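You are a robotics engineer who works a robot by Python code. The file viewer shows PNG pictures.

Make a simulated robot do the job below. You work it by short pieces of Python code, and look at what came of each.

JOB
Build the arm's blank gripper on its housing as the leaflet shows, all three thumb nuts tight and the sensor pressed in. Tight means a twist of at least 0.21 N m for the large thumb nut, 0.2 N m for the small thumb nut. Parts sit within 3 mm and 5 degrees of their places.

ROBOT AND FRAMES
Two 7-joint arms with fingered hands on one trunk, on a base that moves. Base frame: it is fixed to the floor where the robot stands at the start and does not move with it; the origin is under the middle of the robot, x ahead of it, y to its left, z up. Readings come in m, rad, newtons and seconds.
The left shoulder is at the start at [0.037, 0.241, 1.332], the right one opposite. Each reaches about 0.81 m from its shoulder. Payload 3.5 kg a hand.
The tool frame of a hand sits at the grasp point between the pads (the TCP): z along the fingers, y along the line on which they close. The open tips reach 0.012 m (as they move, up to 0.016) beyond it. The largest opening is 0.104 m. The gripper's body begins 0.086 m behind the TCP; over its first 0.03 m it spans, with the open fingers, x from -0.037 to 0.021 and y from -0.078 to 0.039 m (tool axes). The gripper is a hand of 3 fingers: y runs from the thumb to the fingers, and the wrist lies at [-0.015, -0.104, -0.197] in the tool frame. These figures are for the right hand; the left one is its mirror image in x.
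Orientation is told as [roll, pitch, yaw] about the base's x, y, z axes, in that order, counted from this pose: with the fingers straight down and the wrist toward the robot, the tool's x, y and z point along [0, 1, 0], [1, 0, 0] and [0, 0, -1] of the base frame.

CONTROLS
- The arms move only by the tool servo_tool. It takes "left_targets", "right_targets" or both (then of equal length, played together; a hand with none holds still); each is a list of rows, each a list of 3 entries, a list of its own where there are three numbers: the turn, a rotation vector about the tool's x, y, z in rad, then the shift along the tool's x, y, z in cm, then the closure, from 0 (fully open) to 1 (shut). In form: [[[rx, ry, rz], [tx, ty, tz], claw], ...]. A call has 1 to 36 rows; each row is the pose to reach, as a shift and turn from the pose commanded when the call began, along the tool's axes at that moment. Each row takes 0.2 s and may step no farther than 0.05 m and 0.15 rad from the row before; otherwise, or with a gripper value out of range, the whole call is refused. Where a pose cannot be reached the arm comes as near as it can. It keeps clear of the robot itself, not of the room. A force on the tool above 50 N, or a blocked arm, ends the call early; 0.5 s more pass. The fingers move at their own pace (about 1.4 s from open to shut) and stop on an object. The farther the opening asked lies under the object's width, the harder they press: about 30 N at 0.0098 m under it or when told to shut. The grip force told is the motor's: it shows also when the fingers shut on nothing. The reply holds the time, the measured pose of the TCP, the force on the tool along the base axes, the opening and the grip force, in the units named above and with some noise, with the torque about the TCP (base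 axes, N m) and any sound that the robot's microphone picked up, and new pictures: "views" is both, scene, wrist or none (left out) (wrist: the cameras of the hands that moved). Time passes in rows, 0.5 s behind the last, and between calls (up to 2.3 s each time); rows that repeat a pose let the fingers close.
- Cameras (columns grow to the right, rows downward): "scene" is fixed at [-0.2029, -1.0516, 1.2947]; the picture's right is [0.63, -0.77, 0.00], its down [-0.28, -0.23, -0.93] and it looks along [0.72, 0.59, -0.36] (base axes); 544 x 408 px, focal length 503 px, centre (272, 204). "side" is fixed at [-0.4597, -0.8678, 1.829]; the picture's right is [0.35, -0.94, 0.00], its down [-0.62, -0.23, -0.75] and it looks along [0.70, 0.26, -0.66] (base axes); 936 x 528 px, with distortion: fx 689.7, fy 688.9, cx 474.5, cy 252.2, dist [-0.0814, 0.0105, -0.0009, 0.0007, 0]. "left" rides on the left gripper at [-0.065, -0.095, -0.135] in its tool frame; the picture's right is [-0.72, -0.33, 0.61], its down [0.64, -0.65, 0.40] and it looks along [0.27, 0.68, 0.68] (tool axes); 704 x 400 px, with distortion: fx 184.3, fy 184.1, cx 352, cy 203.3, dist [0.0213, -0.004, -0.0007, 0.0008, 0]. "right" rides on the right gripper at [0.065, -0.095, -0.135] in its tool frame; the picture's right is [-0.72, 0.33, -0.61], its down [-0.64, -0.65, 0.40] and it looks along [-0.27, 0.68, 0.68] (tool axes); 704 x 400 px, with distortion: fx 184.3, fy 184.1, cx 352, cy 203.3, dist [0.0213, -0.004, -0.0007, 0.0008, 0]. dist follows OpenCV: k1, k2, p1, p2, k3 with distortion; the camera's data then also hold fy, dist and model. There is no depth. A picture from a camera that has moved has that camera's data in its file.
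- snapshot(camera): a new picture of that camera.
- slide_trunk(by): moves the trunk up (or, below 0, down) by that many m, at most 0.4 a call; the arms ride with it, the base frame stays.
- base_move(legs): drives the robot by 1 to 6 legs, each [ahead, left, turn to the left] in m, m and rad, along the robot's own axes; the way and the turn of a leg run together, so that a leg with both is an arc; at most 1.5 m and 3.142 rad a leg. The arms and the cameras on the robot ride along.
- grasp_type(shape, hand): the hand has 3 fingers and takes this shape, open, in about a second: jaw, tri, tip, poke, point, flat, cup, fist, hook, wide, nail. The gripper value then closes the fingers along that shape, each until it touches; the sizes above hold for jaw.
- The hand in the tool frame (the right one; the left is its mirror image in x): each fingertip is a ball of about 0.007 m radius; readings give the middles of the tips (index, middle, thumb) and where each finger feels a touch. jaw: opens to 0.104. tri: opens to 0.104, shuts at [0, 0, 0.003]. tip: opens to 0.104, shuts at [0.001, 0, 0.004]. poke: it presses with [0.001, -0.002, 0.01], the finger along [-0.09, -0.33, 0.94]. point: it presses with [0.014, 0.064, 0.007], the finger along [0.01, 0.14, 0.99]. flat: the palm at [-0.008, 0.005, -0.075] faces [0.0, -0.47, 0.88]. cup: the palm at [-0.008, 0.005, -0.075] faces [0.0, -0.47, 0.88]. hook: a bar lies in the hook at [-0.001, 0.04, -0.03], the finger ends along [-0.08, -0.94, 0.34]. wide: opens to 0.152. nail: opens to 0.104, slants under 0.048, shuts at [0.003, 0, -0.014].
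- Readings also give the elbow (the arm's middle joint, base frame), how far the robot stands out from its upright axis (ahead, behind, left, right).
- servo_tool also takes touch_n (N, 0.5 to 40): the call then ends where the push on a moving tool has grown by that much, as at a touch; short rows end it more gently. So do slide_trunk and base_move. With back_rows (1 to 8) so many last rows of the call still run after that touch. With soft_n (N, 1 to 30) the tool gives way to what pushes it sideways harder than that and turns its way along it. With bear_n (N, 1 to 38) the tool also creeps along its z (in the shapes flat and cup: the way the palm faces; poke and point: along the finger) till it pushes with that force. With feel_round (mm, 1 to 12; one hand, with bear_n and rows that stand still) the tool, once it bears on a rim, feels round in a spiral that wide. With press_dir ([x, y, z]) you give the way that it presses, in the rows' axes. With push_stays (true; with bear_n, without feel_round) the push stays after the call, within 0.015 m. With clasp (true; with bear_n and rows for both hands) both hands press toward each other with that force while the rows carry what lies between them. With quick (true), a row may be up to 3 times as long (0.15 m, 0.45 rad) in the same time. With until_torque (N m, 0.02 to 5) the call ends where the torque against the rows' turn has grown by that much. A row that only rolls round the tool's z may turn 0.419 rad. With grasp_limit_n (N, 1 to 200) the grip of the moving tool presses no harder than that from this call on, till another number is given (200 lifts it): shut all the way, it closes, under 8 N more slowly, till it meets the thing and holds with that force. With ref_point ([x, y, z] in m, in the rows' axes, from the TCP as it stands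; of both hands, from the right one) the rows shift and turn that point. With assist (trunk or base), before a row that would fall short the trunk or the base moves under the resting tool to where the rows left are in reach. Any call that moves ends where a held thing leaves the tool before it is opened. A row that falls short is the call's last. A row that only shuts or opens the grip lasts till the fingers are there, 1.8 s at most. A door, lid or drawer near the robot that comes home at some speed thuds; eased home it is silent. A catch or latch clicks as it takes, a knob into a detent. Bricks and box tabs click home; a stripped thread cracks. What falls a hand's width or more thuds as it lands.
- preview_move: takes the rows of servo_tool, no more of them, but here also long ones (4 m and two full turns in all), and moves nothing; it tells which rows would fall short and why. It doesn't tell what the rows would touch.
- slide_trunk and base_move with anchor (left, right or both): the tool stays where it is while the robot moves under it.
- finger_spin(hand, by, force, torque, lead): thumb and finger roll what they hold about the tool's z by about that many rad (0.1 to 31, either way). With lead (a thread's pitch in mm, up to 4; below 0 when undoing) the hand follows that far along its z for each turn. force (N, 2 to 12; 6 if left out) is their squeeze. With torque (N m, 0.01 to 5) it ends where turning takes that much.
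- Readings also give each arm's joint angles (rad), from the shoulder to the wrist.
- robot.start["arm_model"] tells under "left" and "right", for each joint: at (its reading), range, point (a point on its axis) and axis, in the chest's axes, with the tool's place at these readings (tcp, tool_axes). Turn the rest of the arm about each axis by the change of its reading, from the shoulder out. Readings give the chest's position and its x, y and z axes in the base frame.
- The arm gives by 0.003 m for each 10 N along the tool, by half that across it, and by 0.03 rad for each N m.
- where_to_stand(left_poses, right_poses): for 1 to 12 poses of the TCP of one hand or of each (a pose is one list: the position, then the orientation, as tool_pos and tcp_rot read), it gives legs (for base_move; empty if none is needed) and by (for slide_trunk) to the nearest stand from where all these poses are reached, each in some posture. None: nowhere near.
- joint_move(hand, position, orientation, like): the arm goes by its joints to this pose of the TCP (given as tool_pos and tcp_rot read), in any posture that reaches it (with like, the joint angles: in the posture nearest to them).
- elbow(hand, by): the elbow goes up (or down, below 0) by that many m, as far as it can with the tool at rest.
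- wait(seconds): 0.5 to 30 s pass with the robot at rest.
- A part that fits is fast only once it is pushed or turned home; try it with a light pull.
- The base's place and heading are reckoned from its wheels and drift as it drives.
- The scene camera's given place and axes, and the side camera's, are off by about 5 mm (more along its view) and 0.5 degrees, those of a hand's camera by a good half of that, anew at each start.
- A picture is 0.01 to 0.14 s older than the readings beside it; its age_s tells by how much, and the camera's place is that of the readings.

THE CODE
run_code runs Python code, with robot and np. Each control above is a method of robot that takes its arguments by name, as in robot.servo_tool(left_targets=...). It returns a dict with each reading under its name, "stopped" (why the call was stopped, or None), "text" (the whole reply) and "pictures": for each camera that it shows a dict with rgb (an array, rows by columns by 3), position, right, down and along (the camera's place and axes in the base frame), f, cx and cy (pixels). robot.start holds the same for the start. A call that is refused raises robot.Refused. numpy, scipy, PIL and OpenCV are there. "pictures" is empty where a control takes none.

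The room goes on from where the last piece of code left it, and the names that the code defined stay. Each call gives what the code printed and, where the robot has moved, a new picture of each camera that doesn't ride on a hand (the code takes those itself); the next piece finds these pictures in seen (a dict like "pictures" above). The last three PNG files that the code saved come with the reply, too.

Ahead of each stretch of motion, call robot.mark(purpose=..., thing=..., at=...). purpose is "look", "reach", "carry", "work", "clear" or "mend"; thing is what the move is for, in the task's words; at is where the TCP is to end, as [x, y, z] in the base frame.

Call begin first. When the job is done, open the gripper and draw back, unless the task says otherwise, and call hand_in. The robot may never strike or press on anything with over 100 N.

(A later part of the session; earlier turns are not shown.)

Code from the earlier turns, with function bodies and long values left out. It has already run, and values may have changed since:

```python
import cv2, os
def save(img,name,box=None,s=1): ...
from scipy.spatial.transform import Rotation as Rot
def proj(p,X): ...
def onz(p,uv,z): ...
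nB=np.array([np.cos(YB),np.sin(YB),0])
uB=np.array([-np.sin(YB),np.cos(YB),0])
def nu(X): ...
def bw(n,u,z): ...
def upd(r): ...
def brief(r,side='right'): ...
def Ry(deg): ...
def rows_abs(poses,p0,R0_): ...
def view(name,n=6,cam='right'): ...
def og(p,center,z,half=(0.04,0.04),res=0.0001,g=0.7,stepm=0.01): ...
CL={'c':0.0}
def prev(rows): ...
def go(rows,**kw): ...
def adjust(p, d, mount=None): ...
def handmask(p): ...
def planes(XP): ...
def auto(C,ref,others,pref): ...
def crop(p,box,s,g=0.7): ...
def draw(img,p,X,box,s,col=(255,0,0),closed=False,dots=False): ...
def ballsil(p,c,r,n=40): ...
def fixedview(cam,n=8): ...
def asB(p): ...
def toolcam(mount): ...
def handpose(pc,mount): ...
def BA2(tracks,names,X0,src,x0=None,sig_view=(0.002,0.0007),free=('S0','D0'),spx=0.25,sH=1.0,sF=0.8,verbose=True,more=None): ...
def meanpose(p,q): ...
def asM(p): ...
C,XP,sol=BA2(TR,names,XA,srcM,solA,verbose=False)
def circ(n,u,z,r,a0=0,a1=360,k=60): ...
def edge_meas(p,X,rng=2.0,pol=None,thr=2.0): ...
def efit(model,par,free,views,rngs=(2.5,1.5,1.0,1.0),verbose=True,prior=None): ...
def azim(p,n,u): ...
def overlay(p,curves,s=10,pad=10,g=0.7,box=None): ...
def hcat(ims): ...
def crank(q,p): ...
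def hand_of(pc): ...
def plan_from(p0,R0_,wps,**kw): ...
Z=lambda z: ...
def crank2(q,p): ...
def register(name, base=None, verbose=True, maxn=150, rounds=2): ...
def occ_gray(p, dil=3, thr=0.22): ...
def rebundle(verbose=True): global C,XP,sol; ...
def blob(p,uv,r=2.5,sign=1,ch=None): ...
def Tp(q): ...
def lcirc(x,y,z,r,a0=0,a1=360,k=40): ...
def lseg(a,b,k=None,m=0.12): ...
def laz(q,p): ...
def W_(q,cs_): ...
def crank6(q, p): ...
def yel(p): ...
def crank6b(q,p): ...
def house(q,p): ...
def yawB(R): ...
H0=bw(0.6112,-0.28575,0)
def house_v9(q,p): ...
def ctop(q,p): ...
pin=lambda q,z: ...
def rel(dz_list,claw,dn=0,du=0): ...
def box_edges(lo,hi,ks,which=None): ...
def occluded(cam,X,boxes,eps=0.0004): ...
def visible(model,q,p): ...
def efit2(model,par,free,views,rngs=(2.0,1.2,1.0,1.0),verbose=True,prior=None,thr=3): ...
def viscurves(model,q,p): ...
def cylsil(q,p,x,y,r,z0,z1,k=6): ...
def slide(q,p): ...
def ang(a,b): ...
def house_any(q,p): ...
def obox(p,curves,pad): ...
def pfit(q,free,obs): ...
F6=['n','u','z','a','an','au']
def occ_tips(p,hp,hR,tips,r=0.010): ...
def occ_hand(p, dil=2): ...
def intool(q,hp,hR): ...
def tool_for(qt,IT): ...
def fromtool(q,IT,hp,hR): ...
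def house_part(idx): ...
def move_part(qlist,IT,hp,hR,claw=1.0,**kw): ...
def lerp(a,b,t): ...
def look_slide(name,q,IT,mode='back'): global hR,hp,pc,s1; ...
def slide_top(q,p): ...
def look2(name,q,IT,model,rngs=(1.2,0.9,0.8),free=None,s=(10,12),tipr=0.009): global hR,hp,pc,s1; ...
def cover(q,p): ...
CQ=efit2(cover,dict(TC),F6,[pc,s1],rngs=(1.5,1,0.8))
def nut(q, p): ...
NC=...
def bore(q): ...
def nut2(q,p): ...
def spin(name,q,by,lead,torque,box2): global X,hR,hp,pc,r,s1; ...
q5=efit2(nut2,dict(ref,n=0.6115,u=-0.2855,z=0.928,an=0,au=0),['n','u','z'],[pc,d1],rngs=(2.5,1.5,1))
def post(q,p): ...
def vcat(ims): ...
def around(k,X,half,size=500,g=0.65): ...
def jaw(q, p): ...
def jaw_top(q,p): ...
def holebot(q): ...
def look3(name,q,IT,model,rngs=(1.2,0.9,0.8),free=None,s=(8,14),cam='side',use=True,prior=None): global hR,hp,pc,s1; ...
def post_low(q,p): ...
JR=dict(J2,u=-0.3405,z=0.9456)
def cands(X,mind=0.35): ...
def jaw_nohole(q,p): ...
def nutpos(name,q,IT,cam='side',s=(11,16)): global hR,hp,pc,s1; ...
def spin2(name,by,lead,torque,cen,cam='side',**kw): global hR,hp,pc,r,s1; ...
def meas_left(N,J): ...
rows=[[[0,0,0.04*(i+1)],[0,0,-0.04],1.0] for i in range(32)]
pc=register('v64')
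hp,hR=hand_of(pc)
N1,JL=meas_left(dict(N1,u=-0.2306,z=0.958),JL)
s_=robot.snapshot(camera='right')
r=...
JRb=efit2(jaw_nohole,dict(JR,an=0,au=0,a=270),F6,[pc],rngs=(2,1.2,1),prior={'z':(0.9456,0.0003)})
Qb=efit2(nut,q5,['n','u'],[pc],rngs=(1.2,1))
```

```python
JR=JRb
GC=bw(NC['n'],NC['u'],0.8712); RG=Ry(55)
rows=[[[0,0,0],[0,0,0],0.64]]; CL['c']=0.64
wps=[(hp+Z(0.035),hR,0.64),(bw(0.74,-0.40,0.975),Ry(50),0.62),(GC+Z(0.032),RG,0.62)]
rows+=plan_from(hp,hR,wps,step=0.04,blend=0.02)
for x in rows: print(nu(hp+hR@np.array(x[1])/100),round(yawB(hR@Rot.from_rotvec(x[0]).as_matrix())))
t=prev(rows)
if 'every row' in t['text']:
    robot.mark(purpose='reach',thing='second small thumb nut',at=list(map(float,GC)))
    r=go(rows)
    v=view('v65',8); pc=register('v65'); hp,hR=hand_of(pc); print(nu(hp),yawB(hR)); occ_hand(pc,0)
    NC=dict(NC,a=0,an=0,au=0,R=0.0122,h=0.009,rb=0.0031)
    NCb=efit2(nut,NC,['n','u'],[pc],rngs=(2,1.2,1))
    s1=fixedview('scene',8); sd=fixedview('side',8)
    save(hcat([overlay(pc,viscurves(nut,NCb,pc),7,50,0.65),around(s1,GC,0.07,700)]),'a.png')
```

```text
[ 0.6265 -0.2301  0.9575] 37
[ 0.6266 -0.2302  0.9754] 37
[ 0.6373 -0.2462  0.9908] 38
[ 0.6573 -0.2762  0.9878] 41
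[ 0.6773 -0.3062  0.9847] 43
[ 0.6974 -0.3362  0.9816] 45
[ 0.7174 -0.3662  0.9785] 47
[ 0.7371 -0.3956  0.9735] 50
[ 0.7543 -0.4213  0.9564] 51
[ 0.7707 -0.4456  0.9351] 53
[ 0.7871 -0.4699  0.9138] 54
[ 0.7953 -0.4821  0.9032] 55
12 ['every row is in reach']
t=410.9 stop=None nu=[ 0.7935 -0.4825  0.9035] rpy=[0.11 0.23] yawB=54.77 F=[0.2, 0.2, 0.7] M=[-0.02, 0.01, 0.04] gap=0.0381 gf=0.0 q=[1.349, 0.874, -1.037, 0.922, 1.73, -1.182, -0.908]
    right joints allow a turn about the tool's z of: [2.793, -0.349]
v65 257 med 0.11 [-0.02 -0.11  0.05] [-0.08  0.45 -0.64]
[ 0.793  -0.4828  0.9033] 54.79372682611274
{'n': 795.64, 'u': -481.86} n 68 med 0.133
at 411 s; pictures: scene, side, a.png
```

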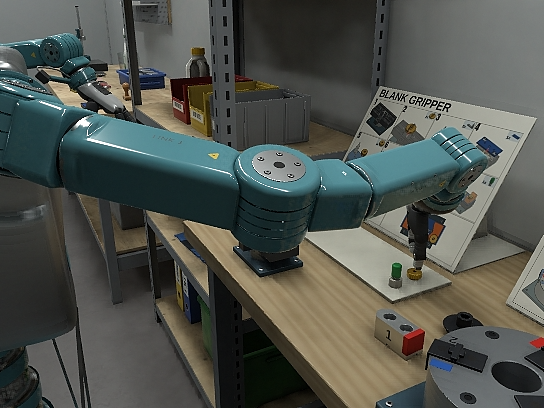

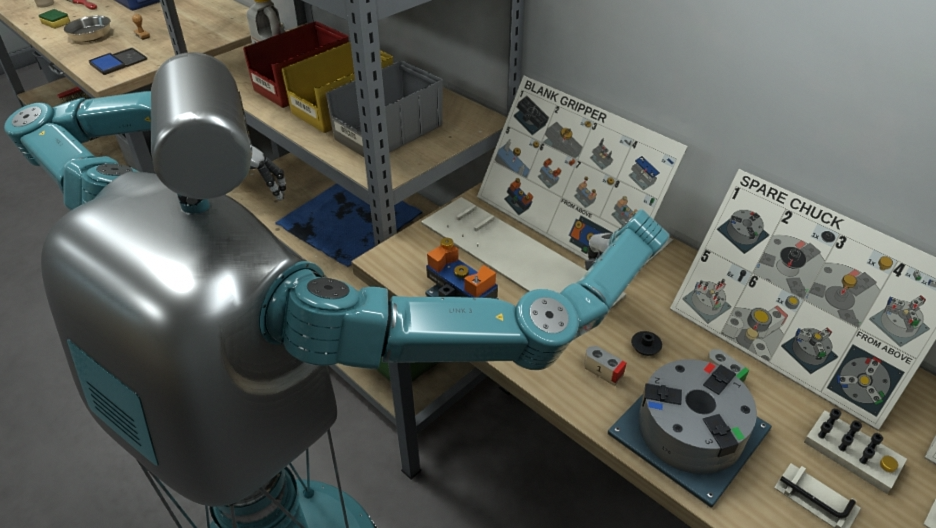

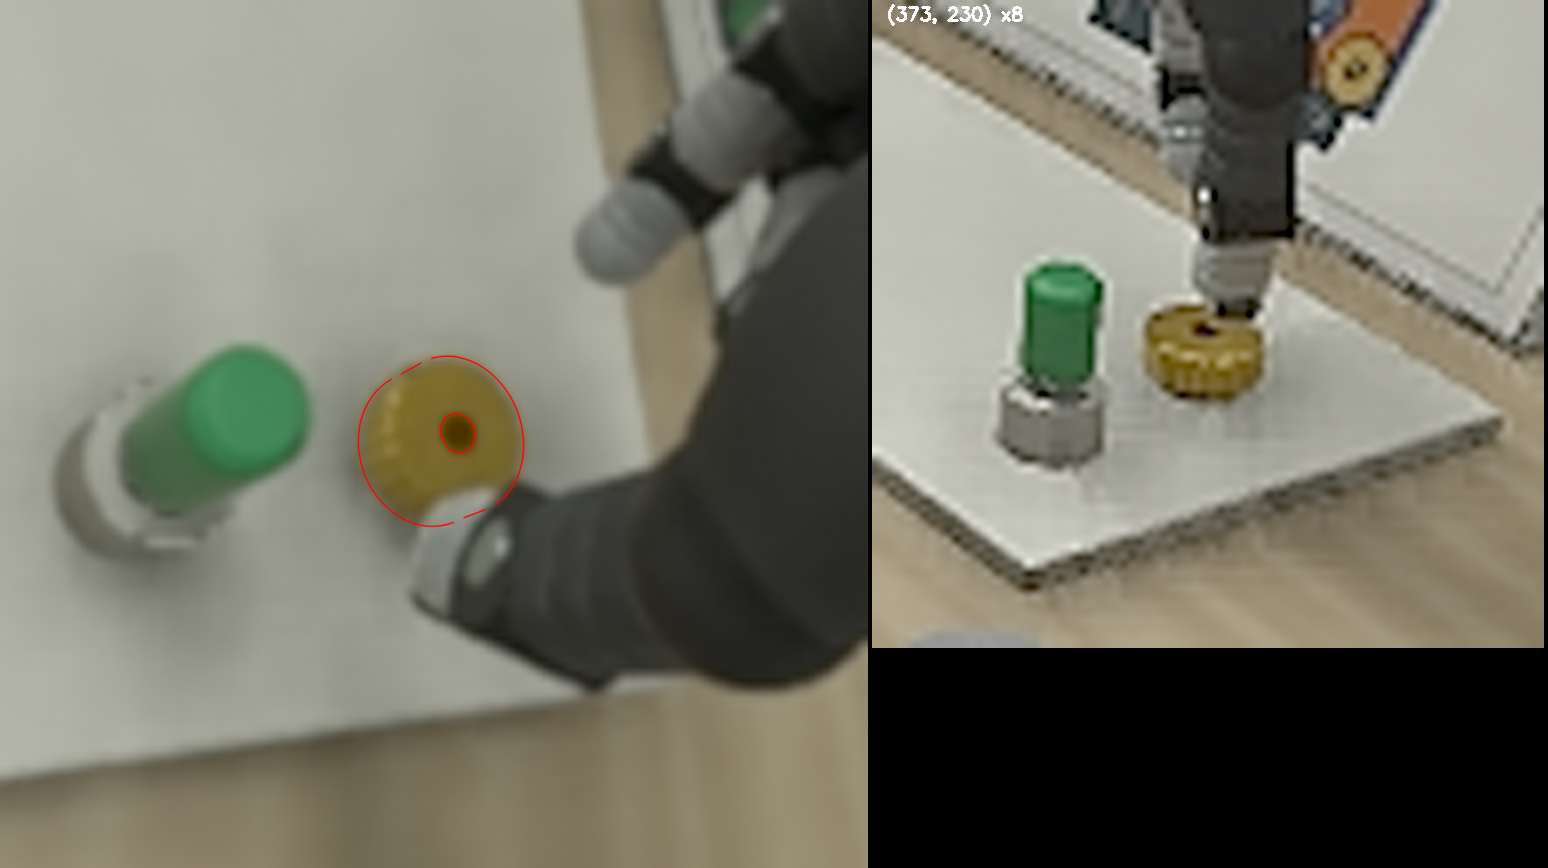

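```python
print(nu(r['right_elbow'])); C['SS']=s1
NC=NCb; RG=Ry(55); GC=bw(NC['n'],NC['u'],0.8714)-RG@np.array([-0.0006,0.0,0])
poses=[(GC+Z(0.022),RG,0.62),(GC+Z(0.011),RG,0.62),(GC+Z(0.003),RG,0.66),(GC,RG,0.66)]
r=go(rows_abs(poses,hp,hR)); print(r['right_fingertips'])
v=view('v66',8); pc=register('v66'); hp,hR=hand_of(pc); print(nu(hp),yawB(hR)); occ_hand(pc,0)
NCb=efit2(nut,NC,['n','u'],[pc],rngs=(1.5,1,1)); print(intool(NCb,hp,hR)[0])
s1=fixedview('scene',8)
save(hcat([overlay(pc,viscurves(nut,NCb,pc),10,25,0.65),around(s1,GC,0.035,700)]),'a.png')
```

```text
[ 0.464  -0.5857  1.0993]
t=412.0 stop=None nu=[ 0.7972 -0.4812  0.8718] rpy=[0.   0.29] yawB=54.71 F=[0.1, -0.2, -0.8] M=[0.0, 0.04, 0.01] gap=0.0355 gf=0.0 q=[1.3, 0.834, -1.025, 0.857, 1.731, -1.14, -0.967]
    right joints allow a turn about the tool's z of: [2.618, -0.175]
[[-0.0005, 0.0249, 0.0043], [-0.0098, -0.0038, -0.0474], [-0.0005, -0.025, 0.0028]]
v66 235 med 0.12 [ 0.02 -0.03  0.02] [-1.05  0.39 -0.47]
[ 0.7954 -0.4815  0.872 ] 54.725377035372205
{'n': 795.72, 'u': -481.92} n 65 med 0.259
[-0.0005 -0.0001  0.0012]
at 412 s; pictures: scene, side, a.png
```

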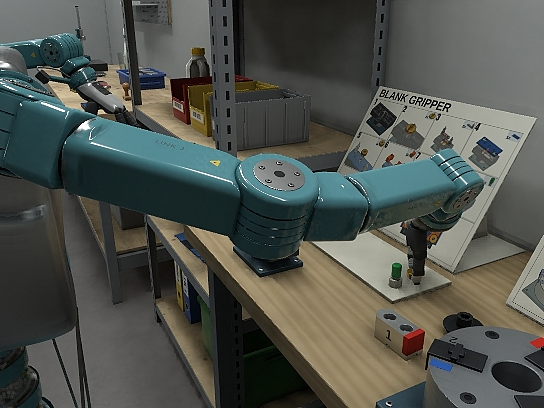

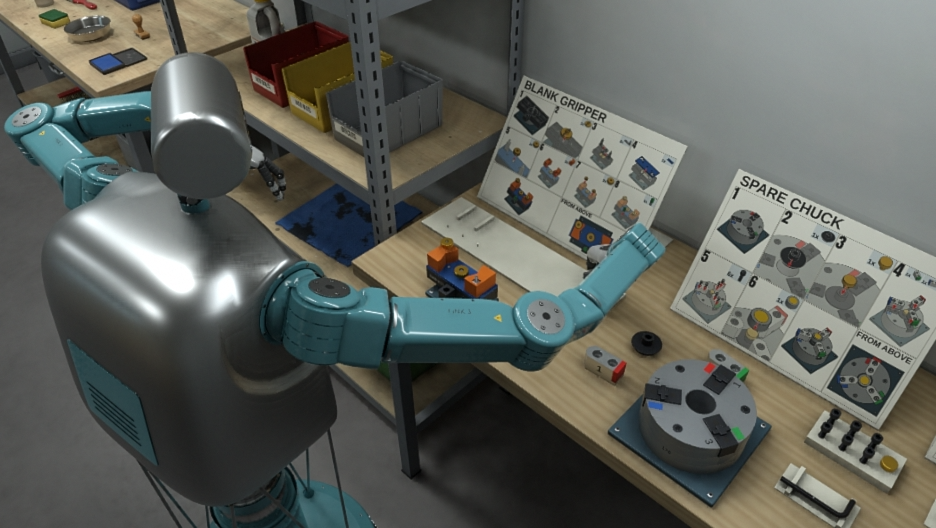

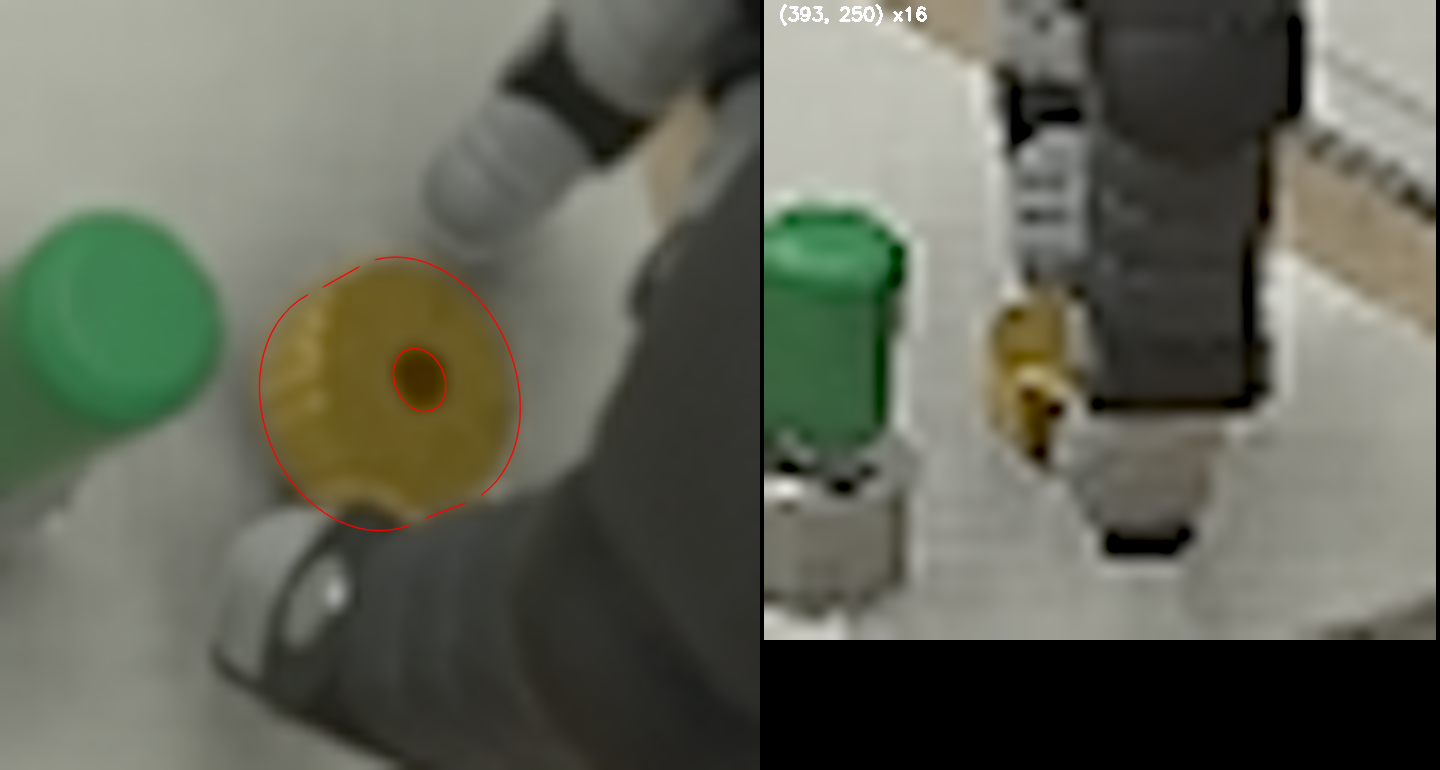

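```python
NC=NCb
rows=[[[0,0,0],[0,0,0.08],0.71],[[0,0,0],[0,0,0.08],0.75],[[0,0,0],[0,0,0.08],1.0]]
r=go(rows,grasp_limit_n=10); print(r['right_fingertips'])
v=view('v67',8); pc=register('v67'); hp,hR=hand_of(pc); print(nu(hp),yawB(hR)); occ_hand(pc,0)
a=blob(pc,proj(pc,Tp(NC)[0])[0],3.5,-1,(1,1,0)); X=onz(pc,a,NC['z']); print(a,nu(X),hR.T@(X-hp))
N2=dict(NC,n=nu(X)[0],u=nu(X)[1]); IT=intool(N2,hp,hR)
save(overlay(pc,viscurves(nut,N2,pc),10,25,0.55),'b.png')
if 0.018<r['right_finger_gap']<0.025 and np.abs(IT[0][:2]).max()<0.003:
    qt=dict(N2,n=0.5950,u=-0.3400,z=0.9855,a=30)
    pt,Rt=tool_for(qt,IT); print(nu(pt),yawB(Rt))
    wps=[(hp+Z(0.055),hR,1),(bw(0.72,-0.43,0.993),Ry(63),1),(pt+Z(0.006)+0.01*nB-0.007*uB,Ry(83),1),(pt,Rt,1)]
    rows=[[[0,0,0],[0,0,-0.1],1.0],[[0,0,0],[0,0,-0.7],1.0]]+plan_from(hp,hR,wps,step=0.028,blend=0.02)
    t=prev(rows)
    if 'every row' in t['text']:
        robot.mark(purpose='carry',thing='second small thumb nut',at=list(map(float,pt-Z(0.023))))
        r=go(rows); print(r['right_fingertips'])
        N2,IT2=nutpos('v68',N2,IT); print(IT2[0])
```

```text
t=413.6 stop=None nu=[ 0.7968 -0.4813  0.8714] rpy=[0.   0.29] yawB=54.71 F=[0.1, 0.5, -0.1] M=[0.03, 0.0, 0.01] gap=0.0235 gf=10.5 q=[1.299, 0.831, -1.025, 0.853, 1.731, -1.138, -0.97]
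    right_touch: [[-0.0006, 0.012, 0.0022], -, [0.0, -0.012, 0.0024]]
    right joints allow a turn about the tool's z of: [2.618, -0.175]
[[0.0015, 0.0159, 0.0027], [-0.0084, -0.0041, -0.0548], [0.0002, -0.017, 0.0022]]
v67 234 med 0.13 [-0.04 -0.07  0.  ] [-0.71  0.63 -0.8 ]
[ 0.7957 -0.4813  0.8706] 54.707006175754174
[347.368  234.7142] [ 0.7963 -0.4804  0.8708] [ 0.0001  0.0011 -0.0001]
[ 0.595  -0.3411  0.9854] 84.70700617575419
15 ['every row is in reach']
t=417.2 stop=None nu=[ 0.5944 -0.3411  0.9859] rpy=[-0.34  0.29] yawB=84.91 F=[-0.4, -0.2, -1.1] M=[-0.02, -0.06, -0.02] gap=0.0233 gf=9.9 q=[1.351, 1.15, -1.044, 1.967, 1.833, -1.241, -0.572]
    right_touch: [[-0.0004, 0.0122, 0.0032], -, [0.0006, -0.0124, 0.0026]]
    right joints allow a turn about the tool's z of: [3.491, -2.793]
[[0.0015, 0.0159, 0.0027], [-0.0091, -0.0029, -0.058], [0.0002, -0.017, 0.0022]]
v68 18 med 0.2 [ 0.08 -0.13  0.04] [ 0.5  -0.7  -0.61]
pred [ 0.5948 -0.3408  0.9854] bore [ 0.595  -0.3407  0.9854] [347.55 234.83]
[-0.0002  0.0011 -0.0001]
at 417 s; pictures: scene, side, b.png, a.png
```

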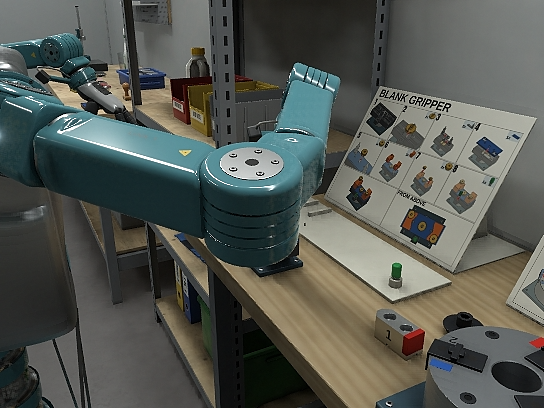

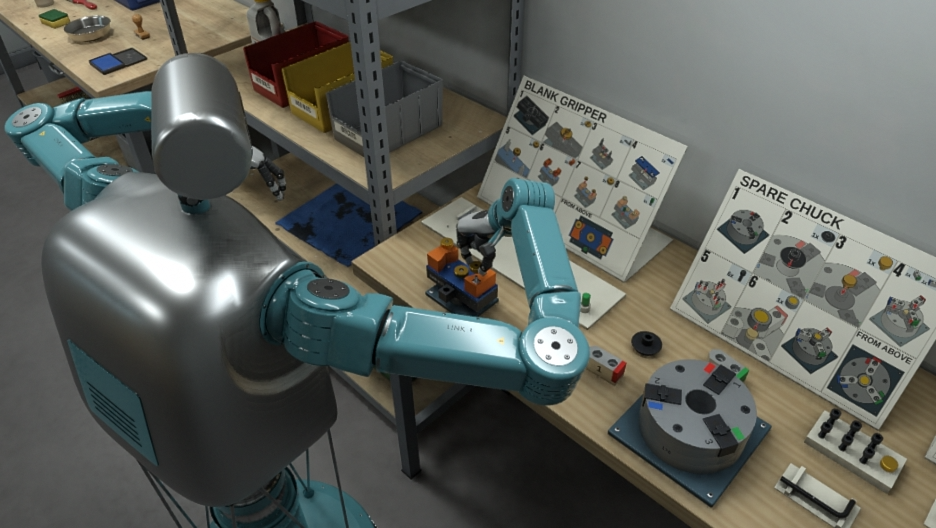

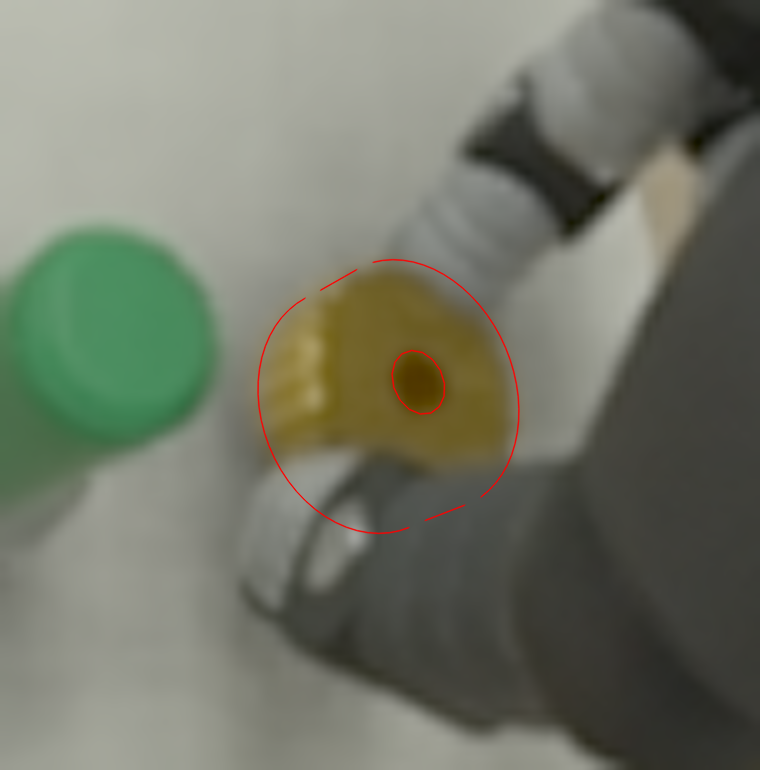

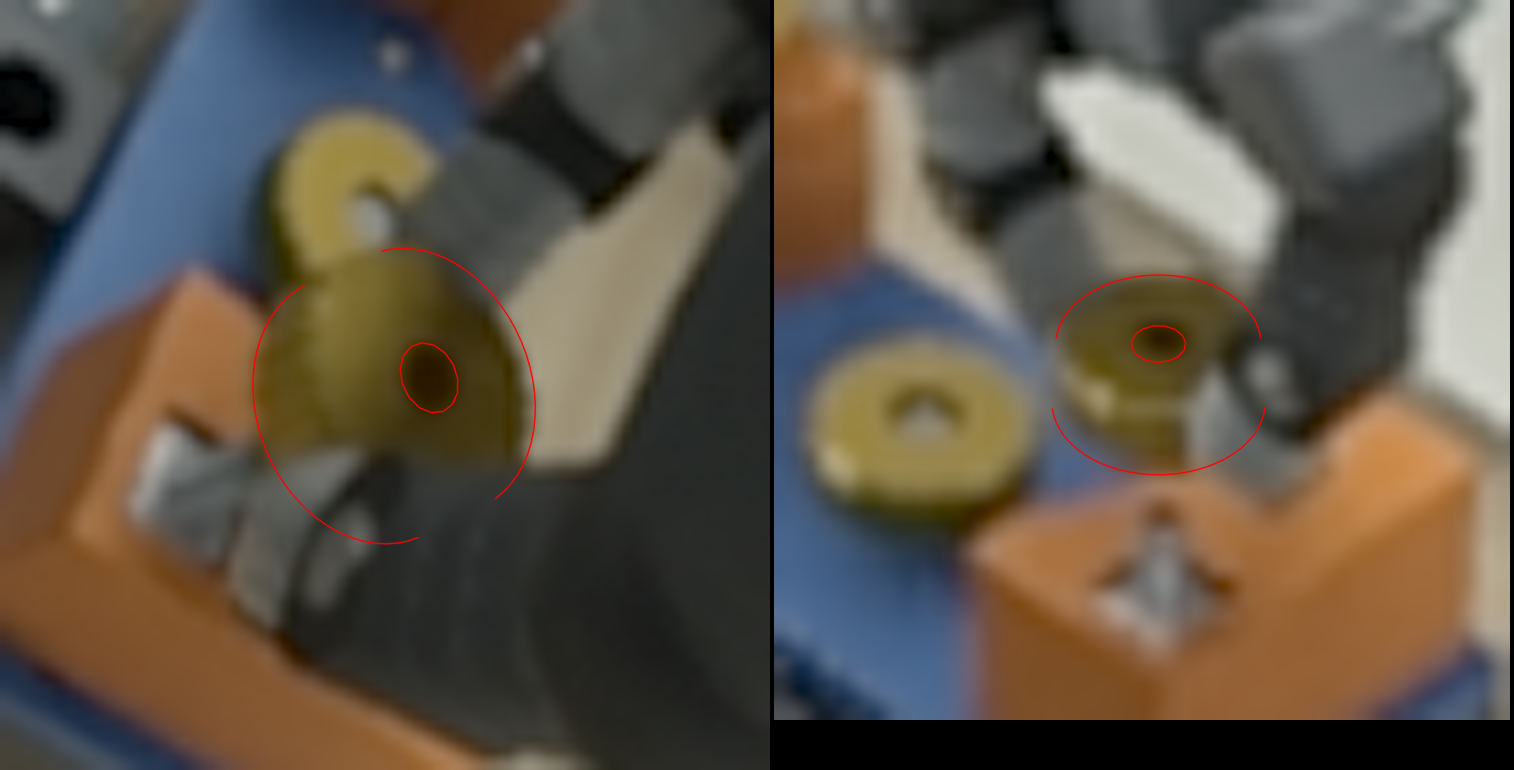

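```python
IT=IT2
occ_hand(pc,1); cv2.fillPoly(pc['occ'],[proj(pc,ballsil(pc,Tp(N2)[0]-Z(0.004),0.0155)).round().astype(np.int32)],1); occ_tips(s1,hp,hR,pc['tips'],0.010)
JRb=efit2(jaw_nohole,JR,F6,[pc,s1],rngs=(1.5,1,1))
def axis_line(n,u): return [np.array([bw(n,u,z) for z in np.linspace(0.944,0.9585,5)])]+[np.array([bw(n+0.0028*np.cos(t),u+0.0028*np.sin(t),0.9585) for t in np.linspace(0,6.3,20)])]+[np.array([bw(n+a*0.0056,u+b*0.0056,0.9445) for a,b in ((1,1),(1,-1),(-1,-1),(-1,1),(1,1))])]
L=axis_line(0.595,-0.3400)
save(hcat([overlay(pc,L,24,8,0.6),overlay(s1,L,36,6,0.6)]),'a.png')
save(hcat([og(pc,(0.595,-0.340),0.945,(0.016,0.016),0.00005,0.6,0.005),og(s1,(0.595,-0.340),0.945,(0.016,0.016),0.00005,0.6,0.005)]),'b.png')
```

```text
{'n': 595.79, 'u': -340.46, 'z': 945.55, 'a': 269.35, 'an': -0.38, 'au': 0.66} n 166 med 0.122
at 417 s; pictures: a.png, b.png
```

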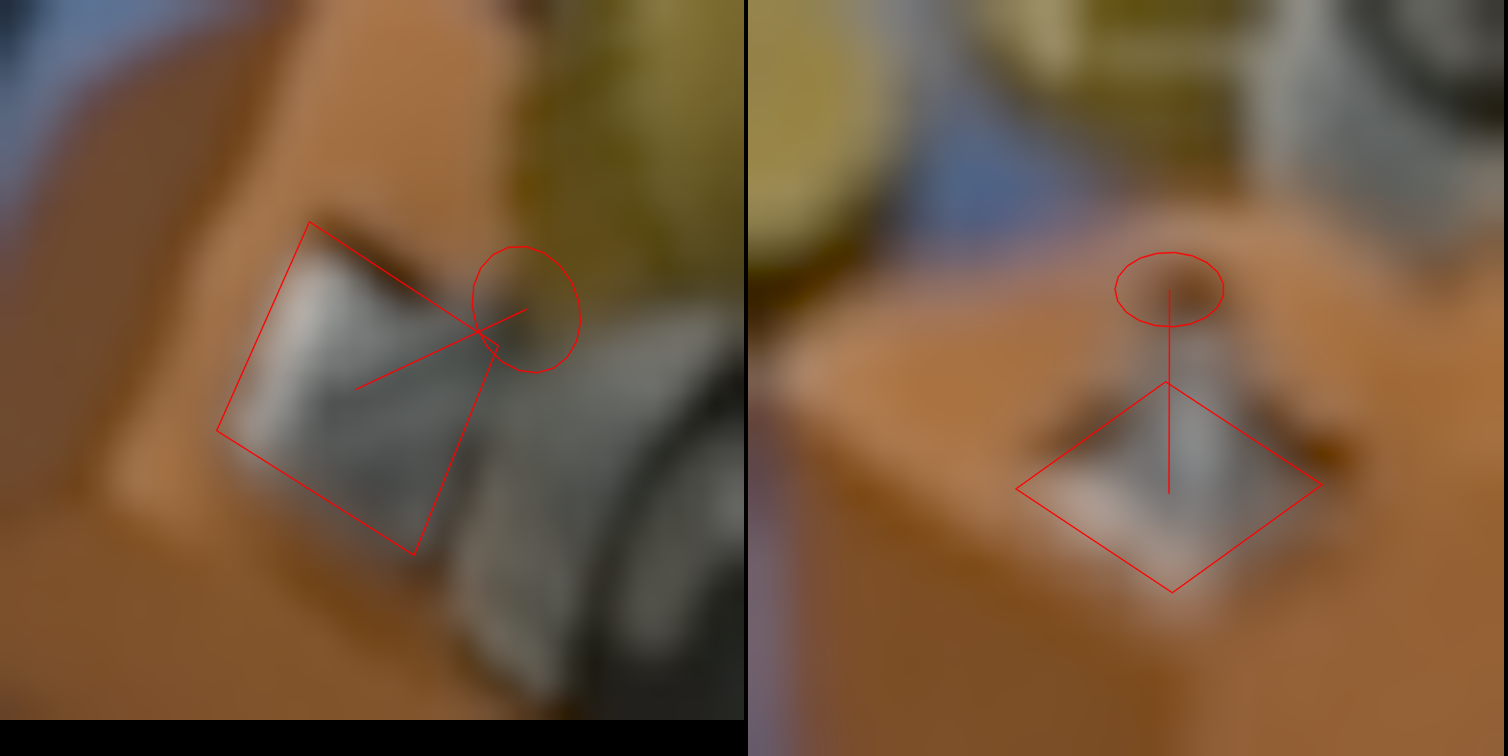

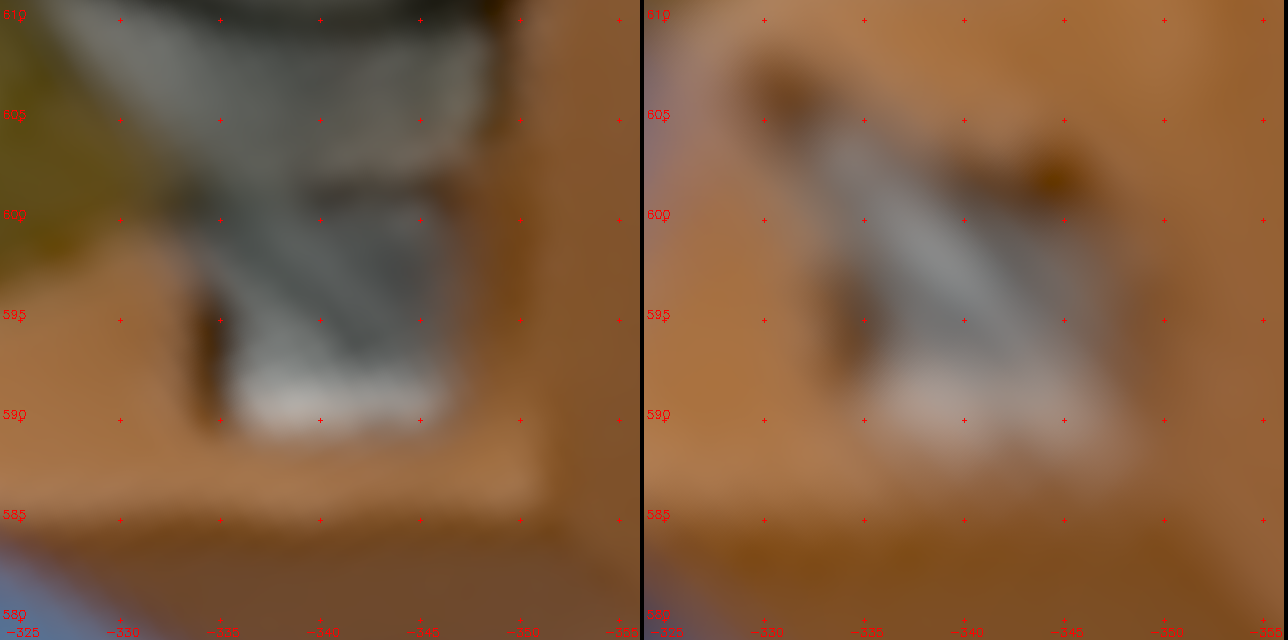

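```python
JR=JRb
qt=dict(N2,n=0.5950,u=-0.3409,an=0,au=0)
r=move_part([dict(qt,z=z) for z in (0.981,0.977,0.974,0.9728)],IT,hp,hR,touch_n=2.5)
N2,IT=nutpos('v69',N2,IT); print(IT[0])
occ_hand(pc,1); cv2.fillPoly(pc['occ'],[proj(pc,ballsil(pc,Tp(N2)[0]-Z(0.004),0.0155)).round().astype(np.int32)],1); occ_tips(s1,hp,hR,pc['tips'],0.010)
JRc=efit2(jaw_nohole,JR,['n','u'],[pc],rngs=(1.2,1,1))
save(hcat([overlay(pc,axis_line(0.595,-0.341),24,8,0.6),overlay(s1,axis_line(0.595,-0.341)+viscurves(nut2,N2,s1),26,6,0.6)]),'b.png')
```

```text
t=418.4 stop=None nu=[ 0.5937 -0.3413  0.9731] rpy=[0.17 0.  ] yawB=84.79 F=[0.1, -0.3, -0.8] M=[-0.02, 0.02, 0.0] gap=0.0233 gf=10.2 q=[1.321, 1.152, -1.052, 1.96, 1.826, -1.216, -0.592]
    right_touch: [[0.0002, 0.0123, 0.0027], -, [0.0006, -0.0119, 0.0023]]
    right joints allow a turn about the tool's z of: [2.967, -2.793]
v69 15 med 0.17 [-0.02 -0.04  0.12] [ 0.53 -0.57 -0.88]
pred [ 0.5949 -0.3411  0.9727] bore [ 0.595  -0.3411  0.9727] [347.63 234.93]
[-0.0003  0.0011 -0.0001]
{'n': 595.57, 'u': -340.53} n 64 med 0.11
at 418 s; pictures: scene, side, a.png, b.png
```

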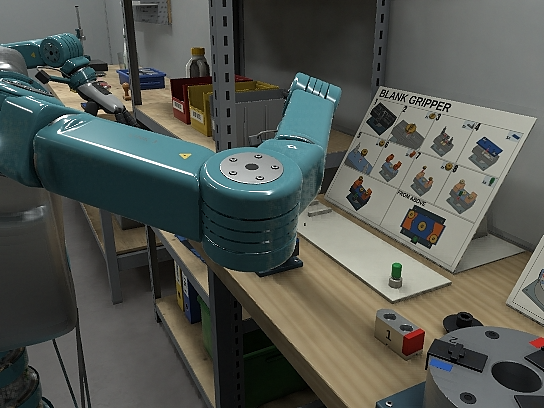

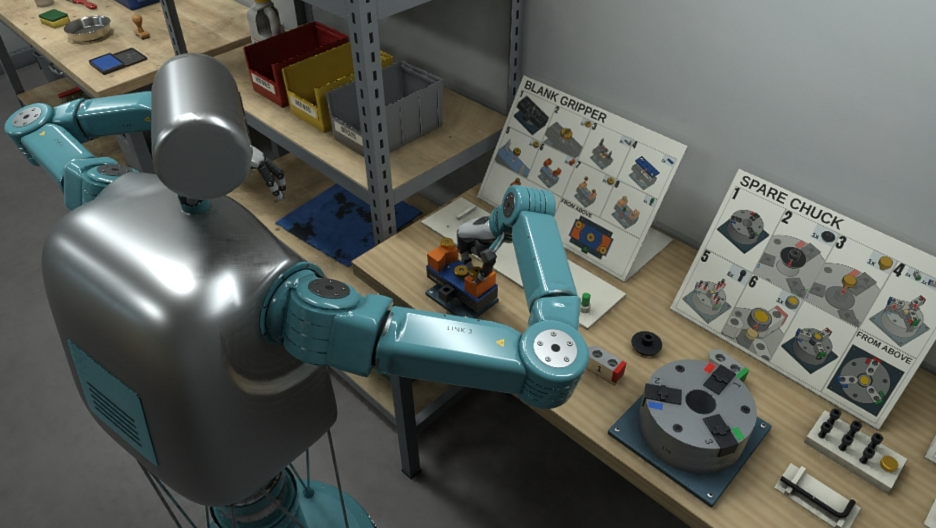

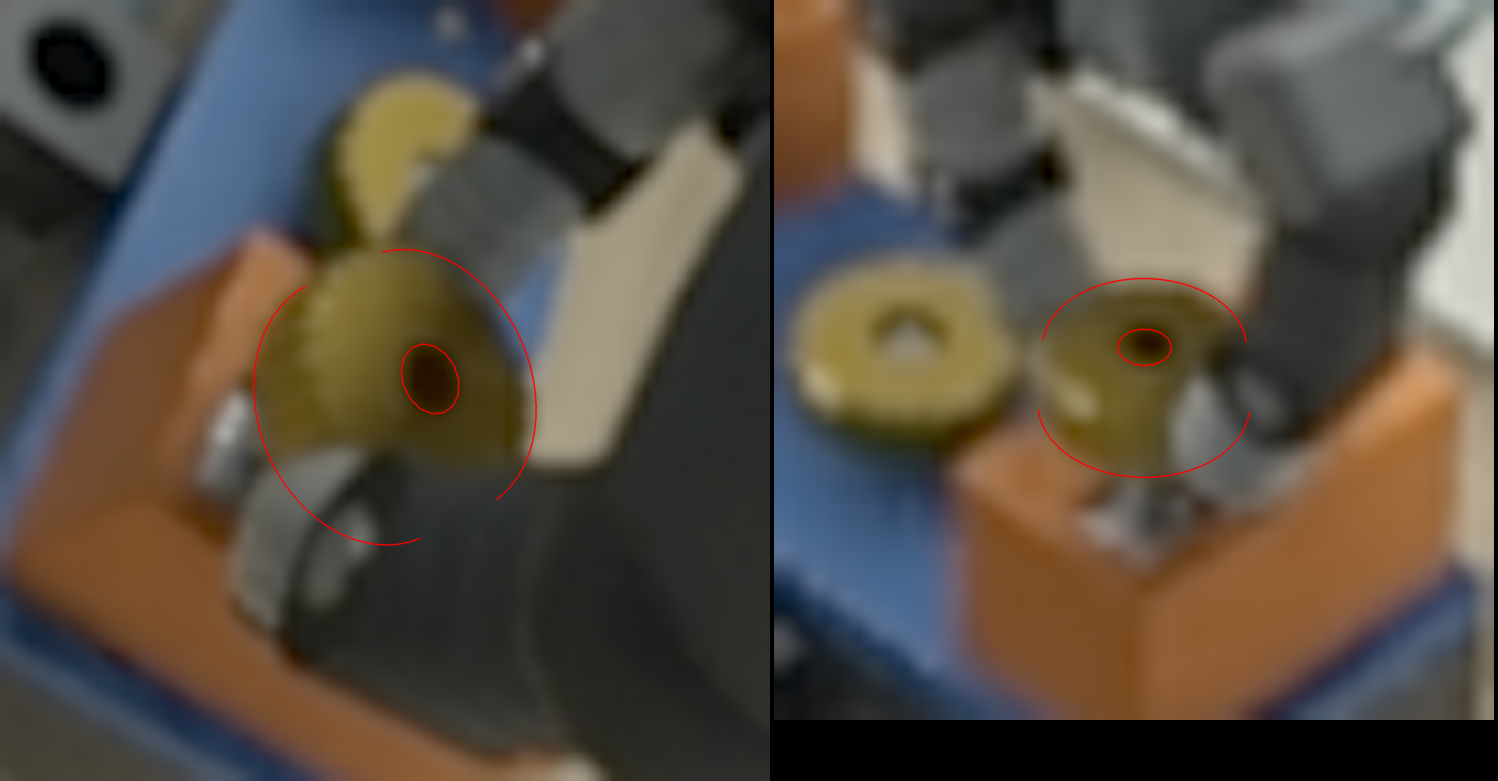

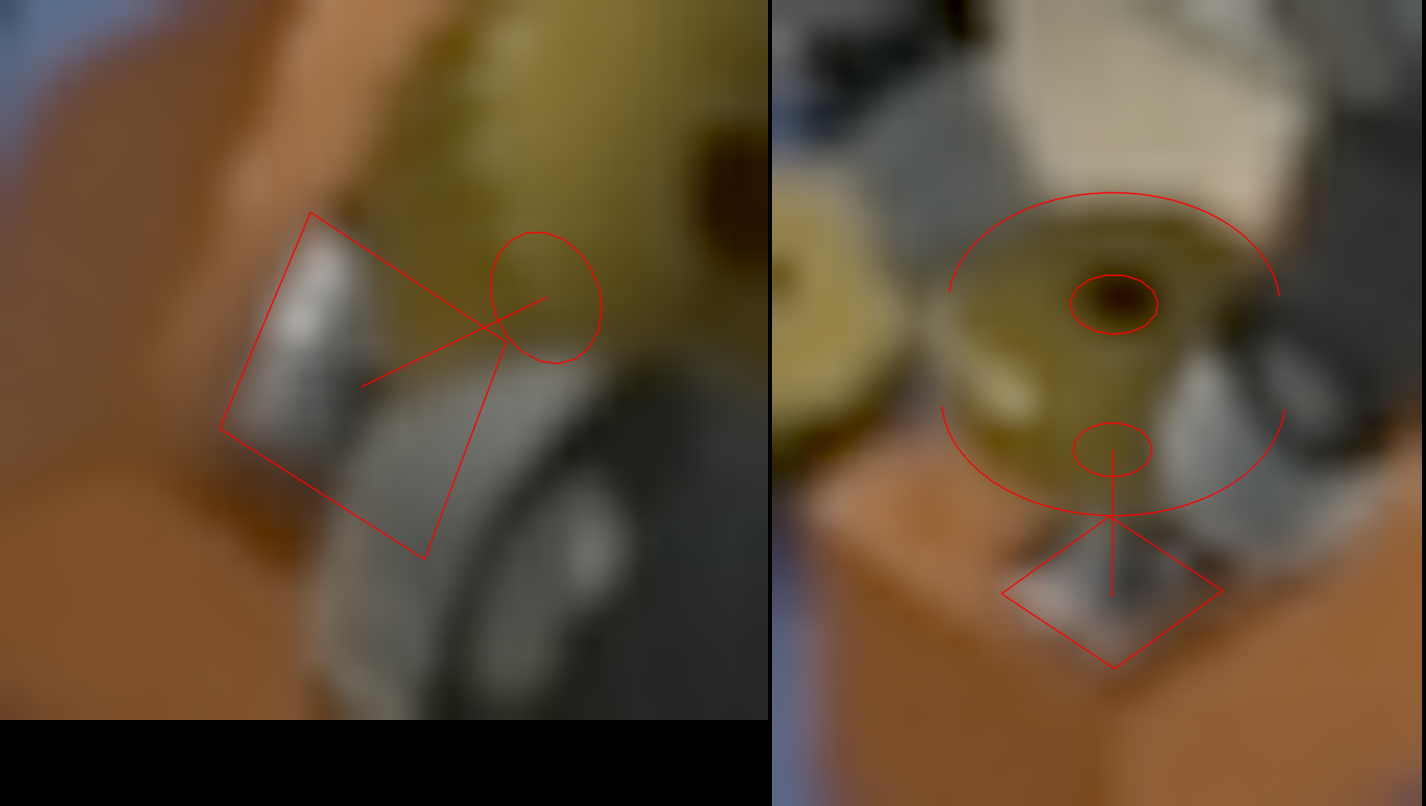

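```python
qt=dict(N2,n=0.5950,u=-0.3410,an=0,au=0)
r=move_part([dict(qt,z=z) for z in (0.9718,0.9709,0.970,0.969,0.9678,0.9665,0.965,0.9638,0.9628,0.962,0.9612,0.9606)],IT,hp,hR,touch_n=2.5)
N2,IT2=nutpos('v70',N2,IT); print(IT2[0],r['right_fingertips'])
```

```text
t=420.3 stop=stopped in row 7 (right hand): the force on the tool changed by as much as was asked; the commanded pose now lies on the row's line, as far along as the tool got nu=[ 0.5948 -0.3409  0.9688] rpy=[0.   0.69] yawB=84.85 F=[0.8, 0.3, -0.1] M=[0.01, 0.03, 0.01] gap=0.0233 gf=10.0 q=[1.318, 1.15, -1.058, 1.967, 1.808, -1.215, -0.585]
    right_touch: [[-0.0002, 0.0121, 0.0028], -, [0.0011, -0.0119, 0.0017]]
    right joints allow a turn about the tool's z of: [2.967, -2.793]
    stopped in row 7 (right hand): the force on the tool changed by as much as was asked; the commanded pose now lies on the row's line, as far along as the tool got
v70 15 med 0.17 [ 0.   -0.07  0.14] [-0.63 -0.39 -0.38]
pred [ 0.5948 -0.3411  0.9692] bore [ 0.5948 -0.3407  0.9692] [347.76 234.56]
[-0.0003  0.0015 -0.0002] [[0.0015, 0.0159, 0.0027], [-0.0091, -0.0029, -0.058], [0.0002, -0.017, 0.0022]]
at 420 s; pictures: scene, side, a.png
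```

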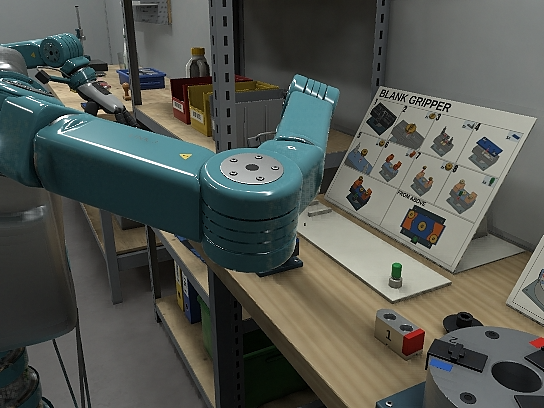

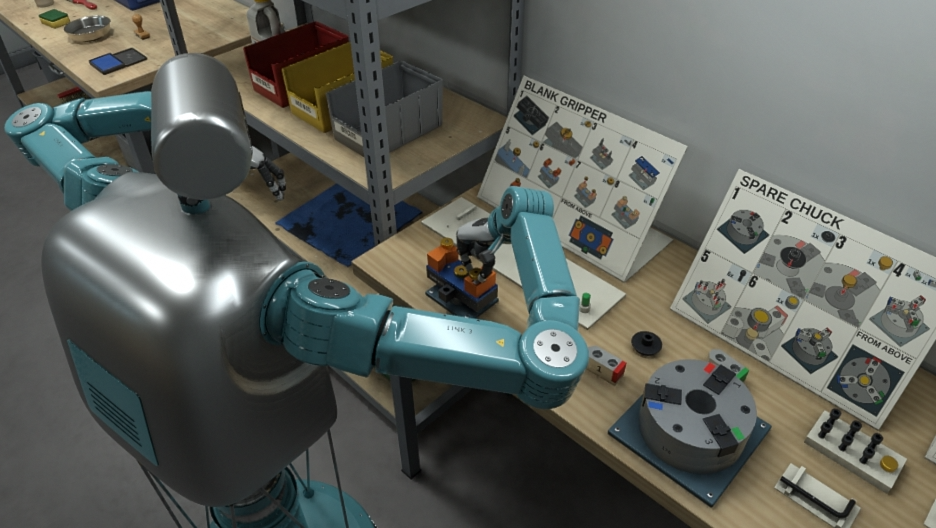

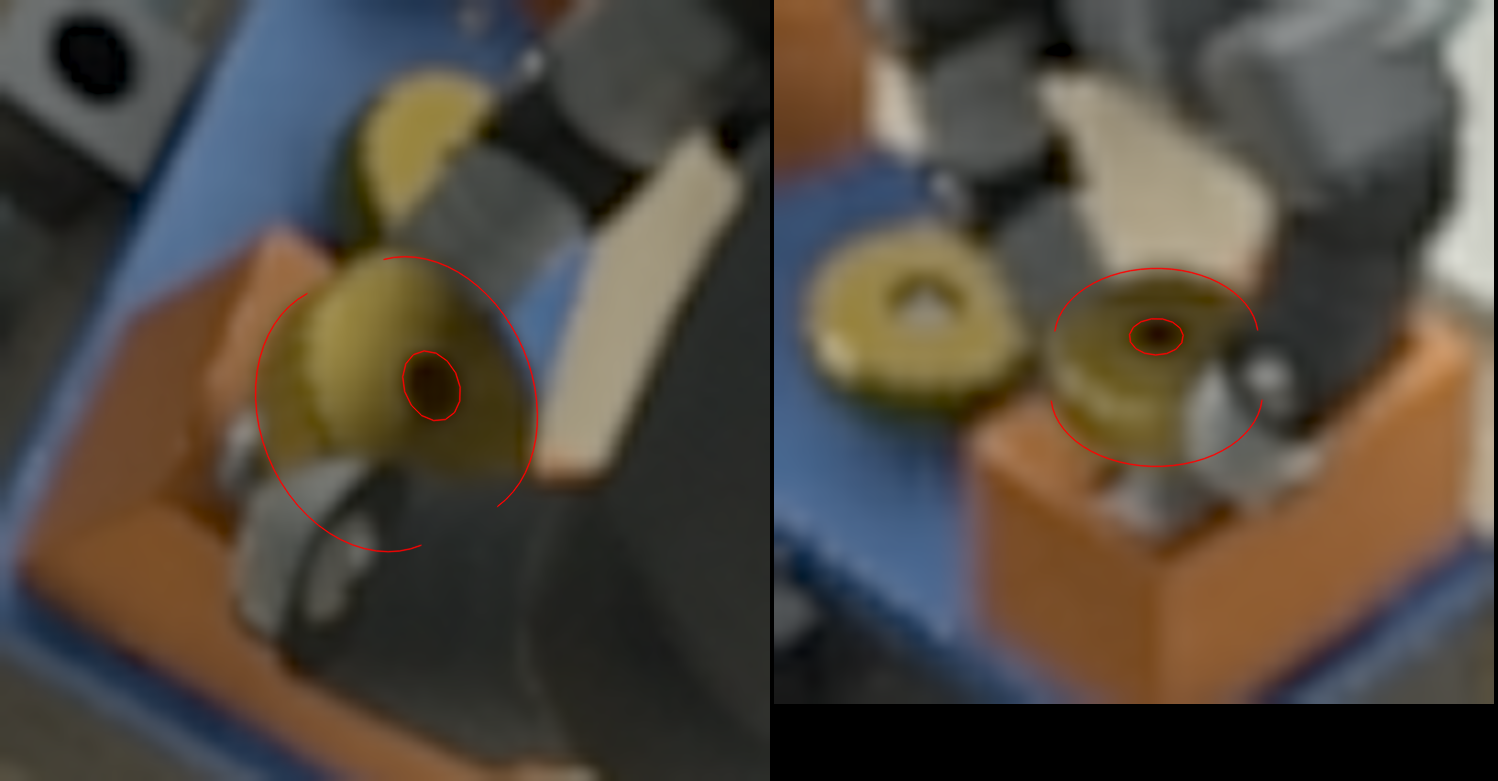

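```python
IT=IT2
qt=dict(N2,n=0.5955,u=-0.3403,an=0,au=0)
r=move_part([dict(qt,z=z) for z in (0.9694,0.9688,0.968,0.967,0.966,0.965,0.9638,0.9628,0.962,0.9612,0.9606)],IT,hp,hR,touch_n=2.5)
N2,IT2=nutpos('v71',N2,IT); print(IT2[0],r['right_fingertips'])
```

```text
t=422.9 stop=None nu=[ 0.5952 -0.3414  0.9619] rpy=[ 0.29 -0.17] yawB=84.74 F=[-1.0, -0.2, 1.7] M=[0.04, 0.01, 0.0] gap=0.0231 gf=10.0 q=[1.293, 1.152, -1.059, 1.958, 1.81, -1.192, -0.607]
    right_touch: [[-0.0005, 0.0115, 0.0032], -, [0.0013, -0.0119, 0.0026]]
    right joints allow a turn about the tool's z of: [2.967, -2.793]
v71 12 med 0.16 [-0.11 -0.04  0.15] [ 0.24 -0.32 -0.35]
pred [ 0.5955 -0.3406  0.9611] bore [ 0.5958 -0.3409  0.9611] [347.91 234.97]
[-0.0006  0.0013 -0.0002] [[0.0015, 0.0159, 0.0027], [-0.0091, -0.0029, -0.058], [0.0002, -0.017, 0.0022]]
at 423 s; pictures: scene, side, a.png
```

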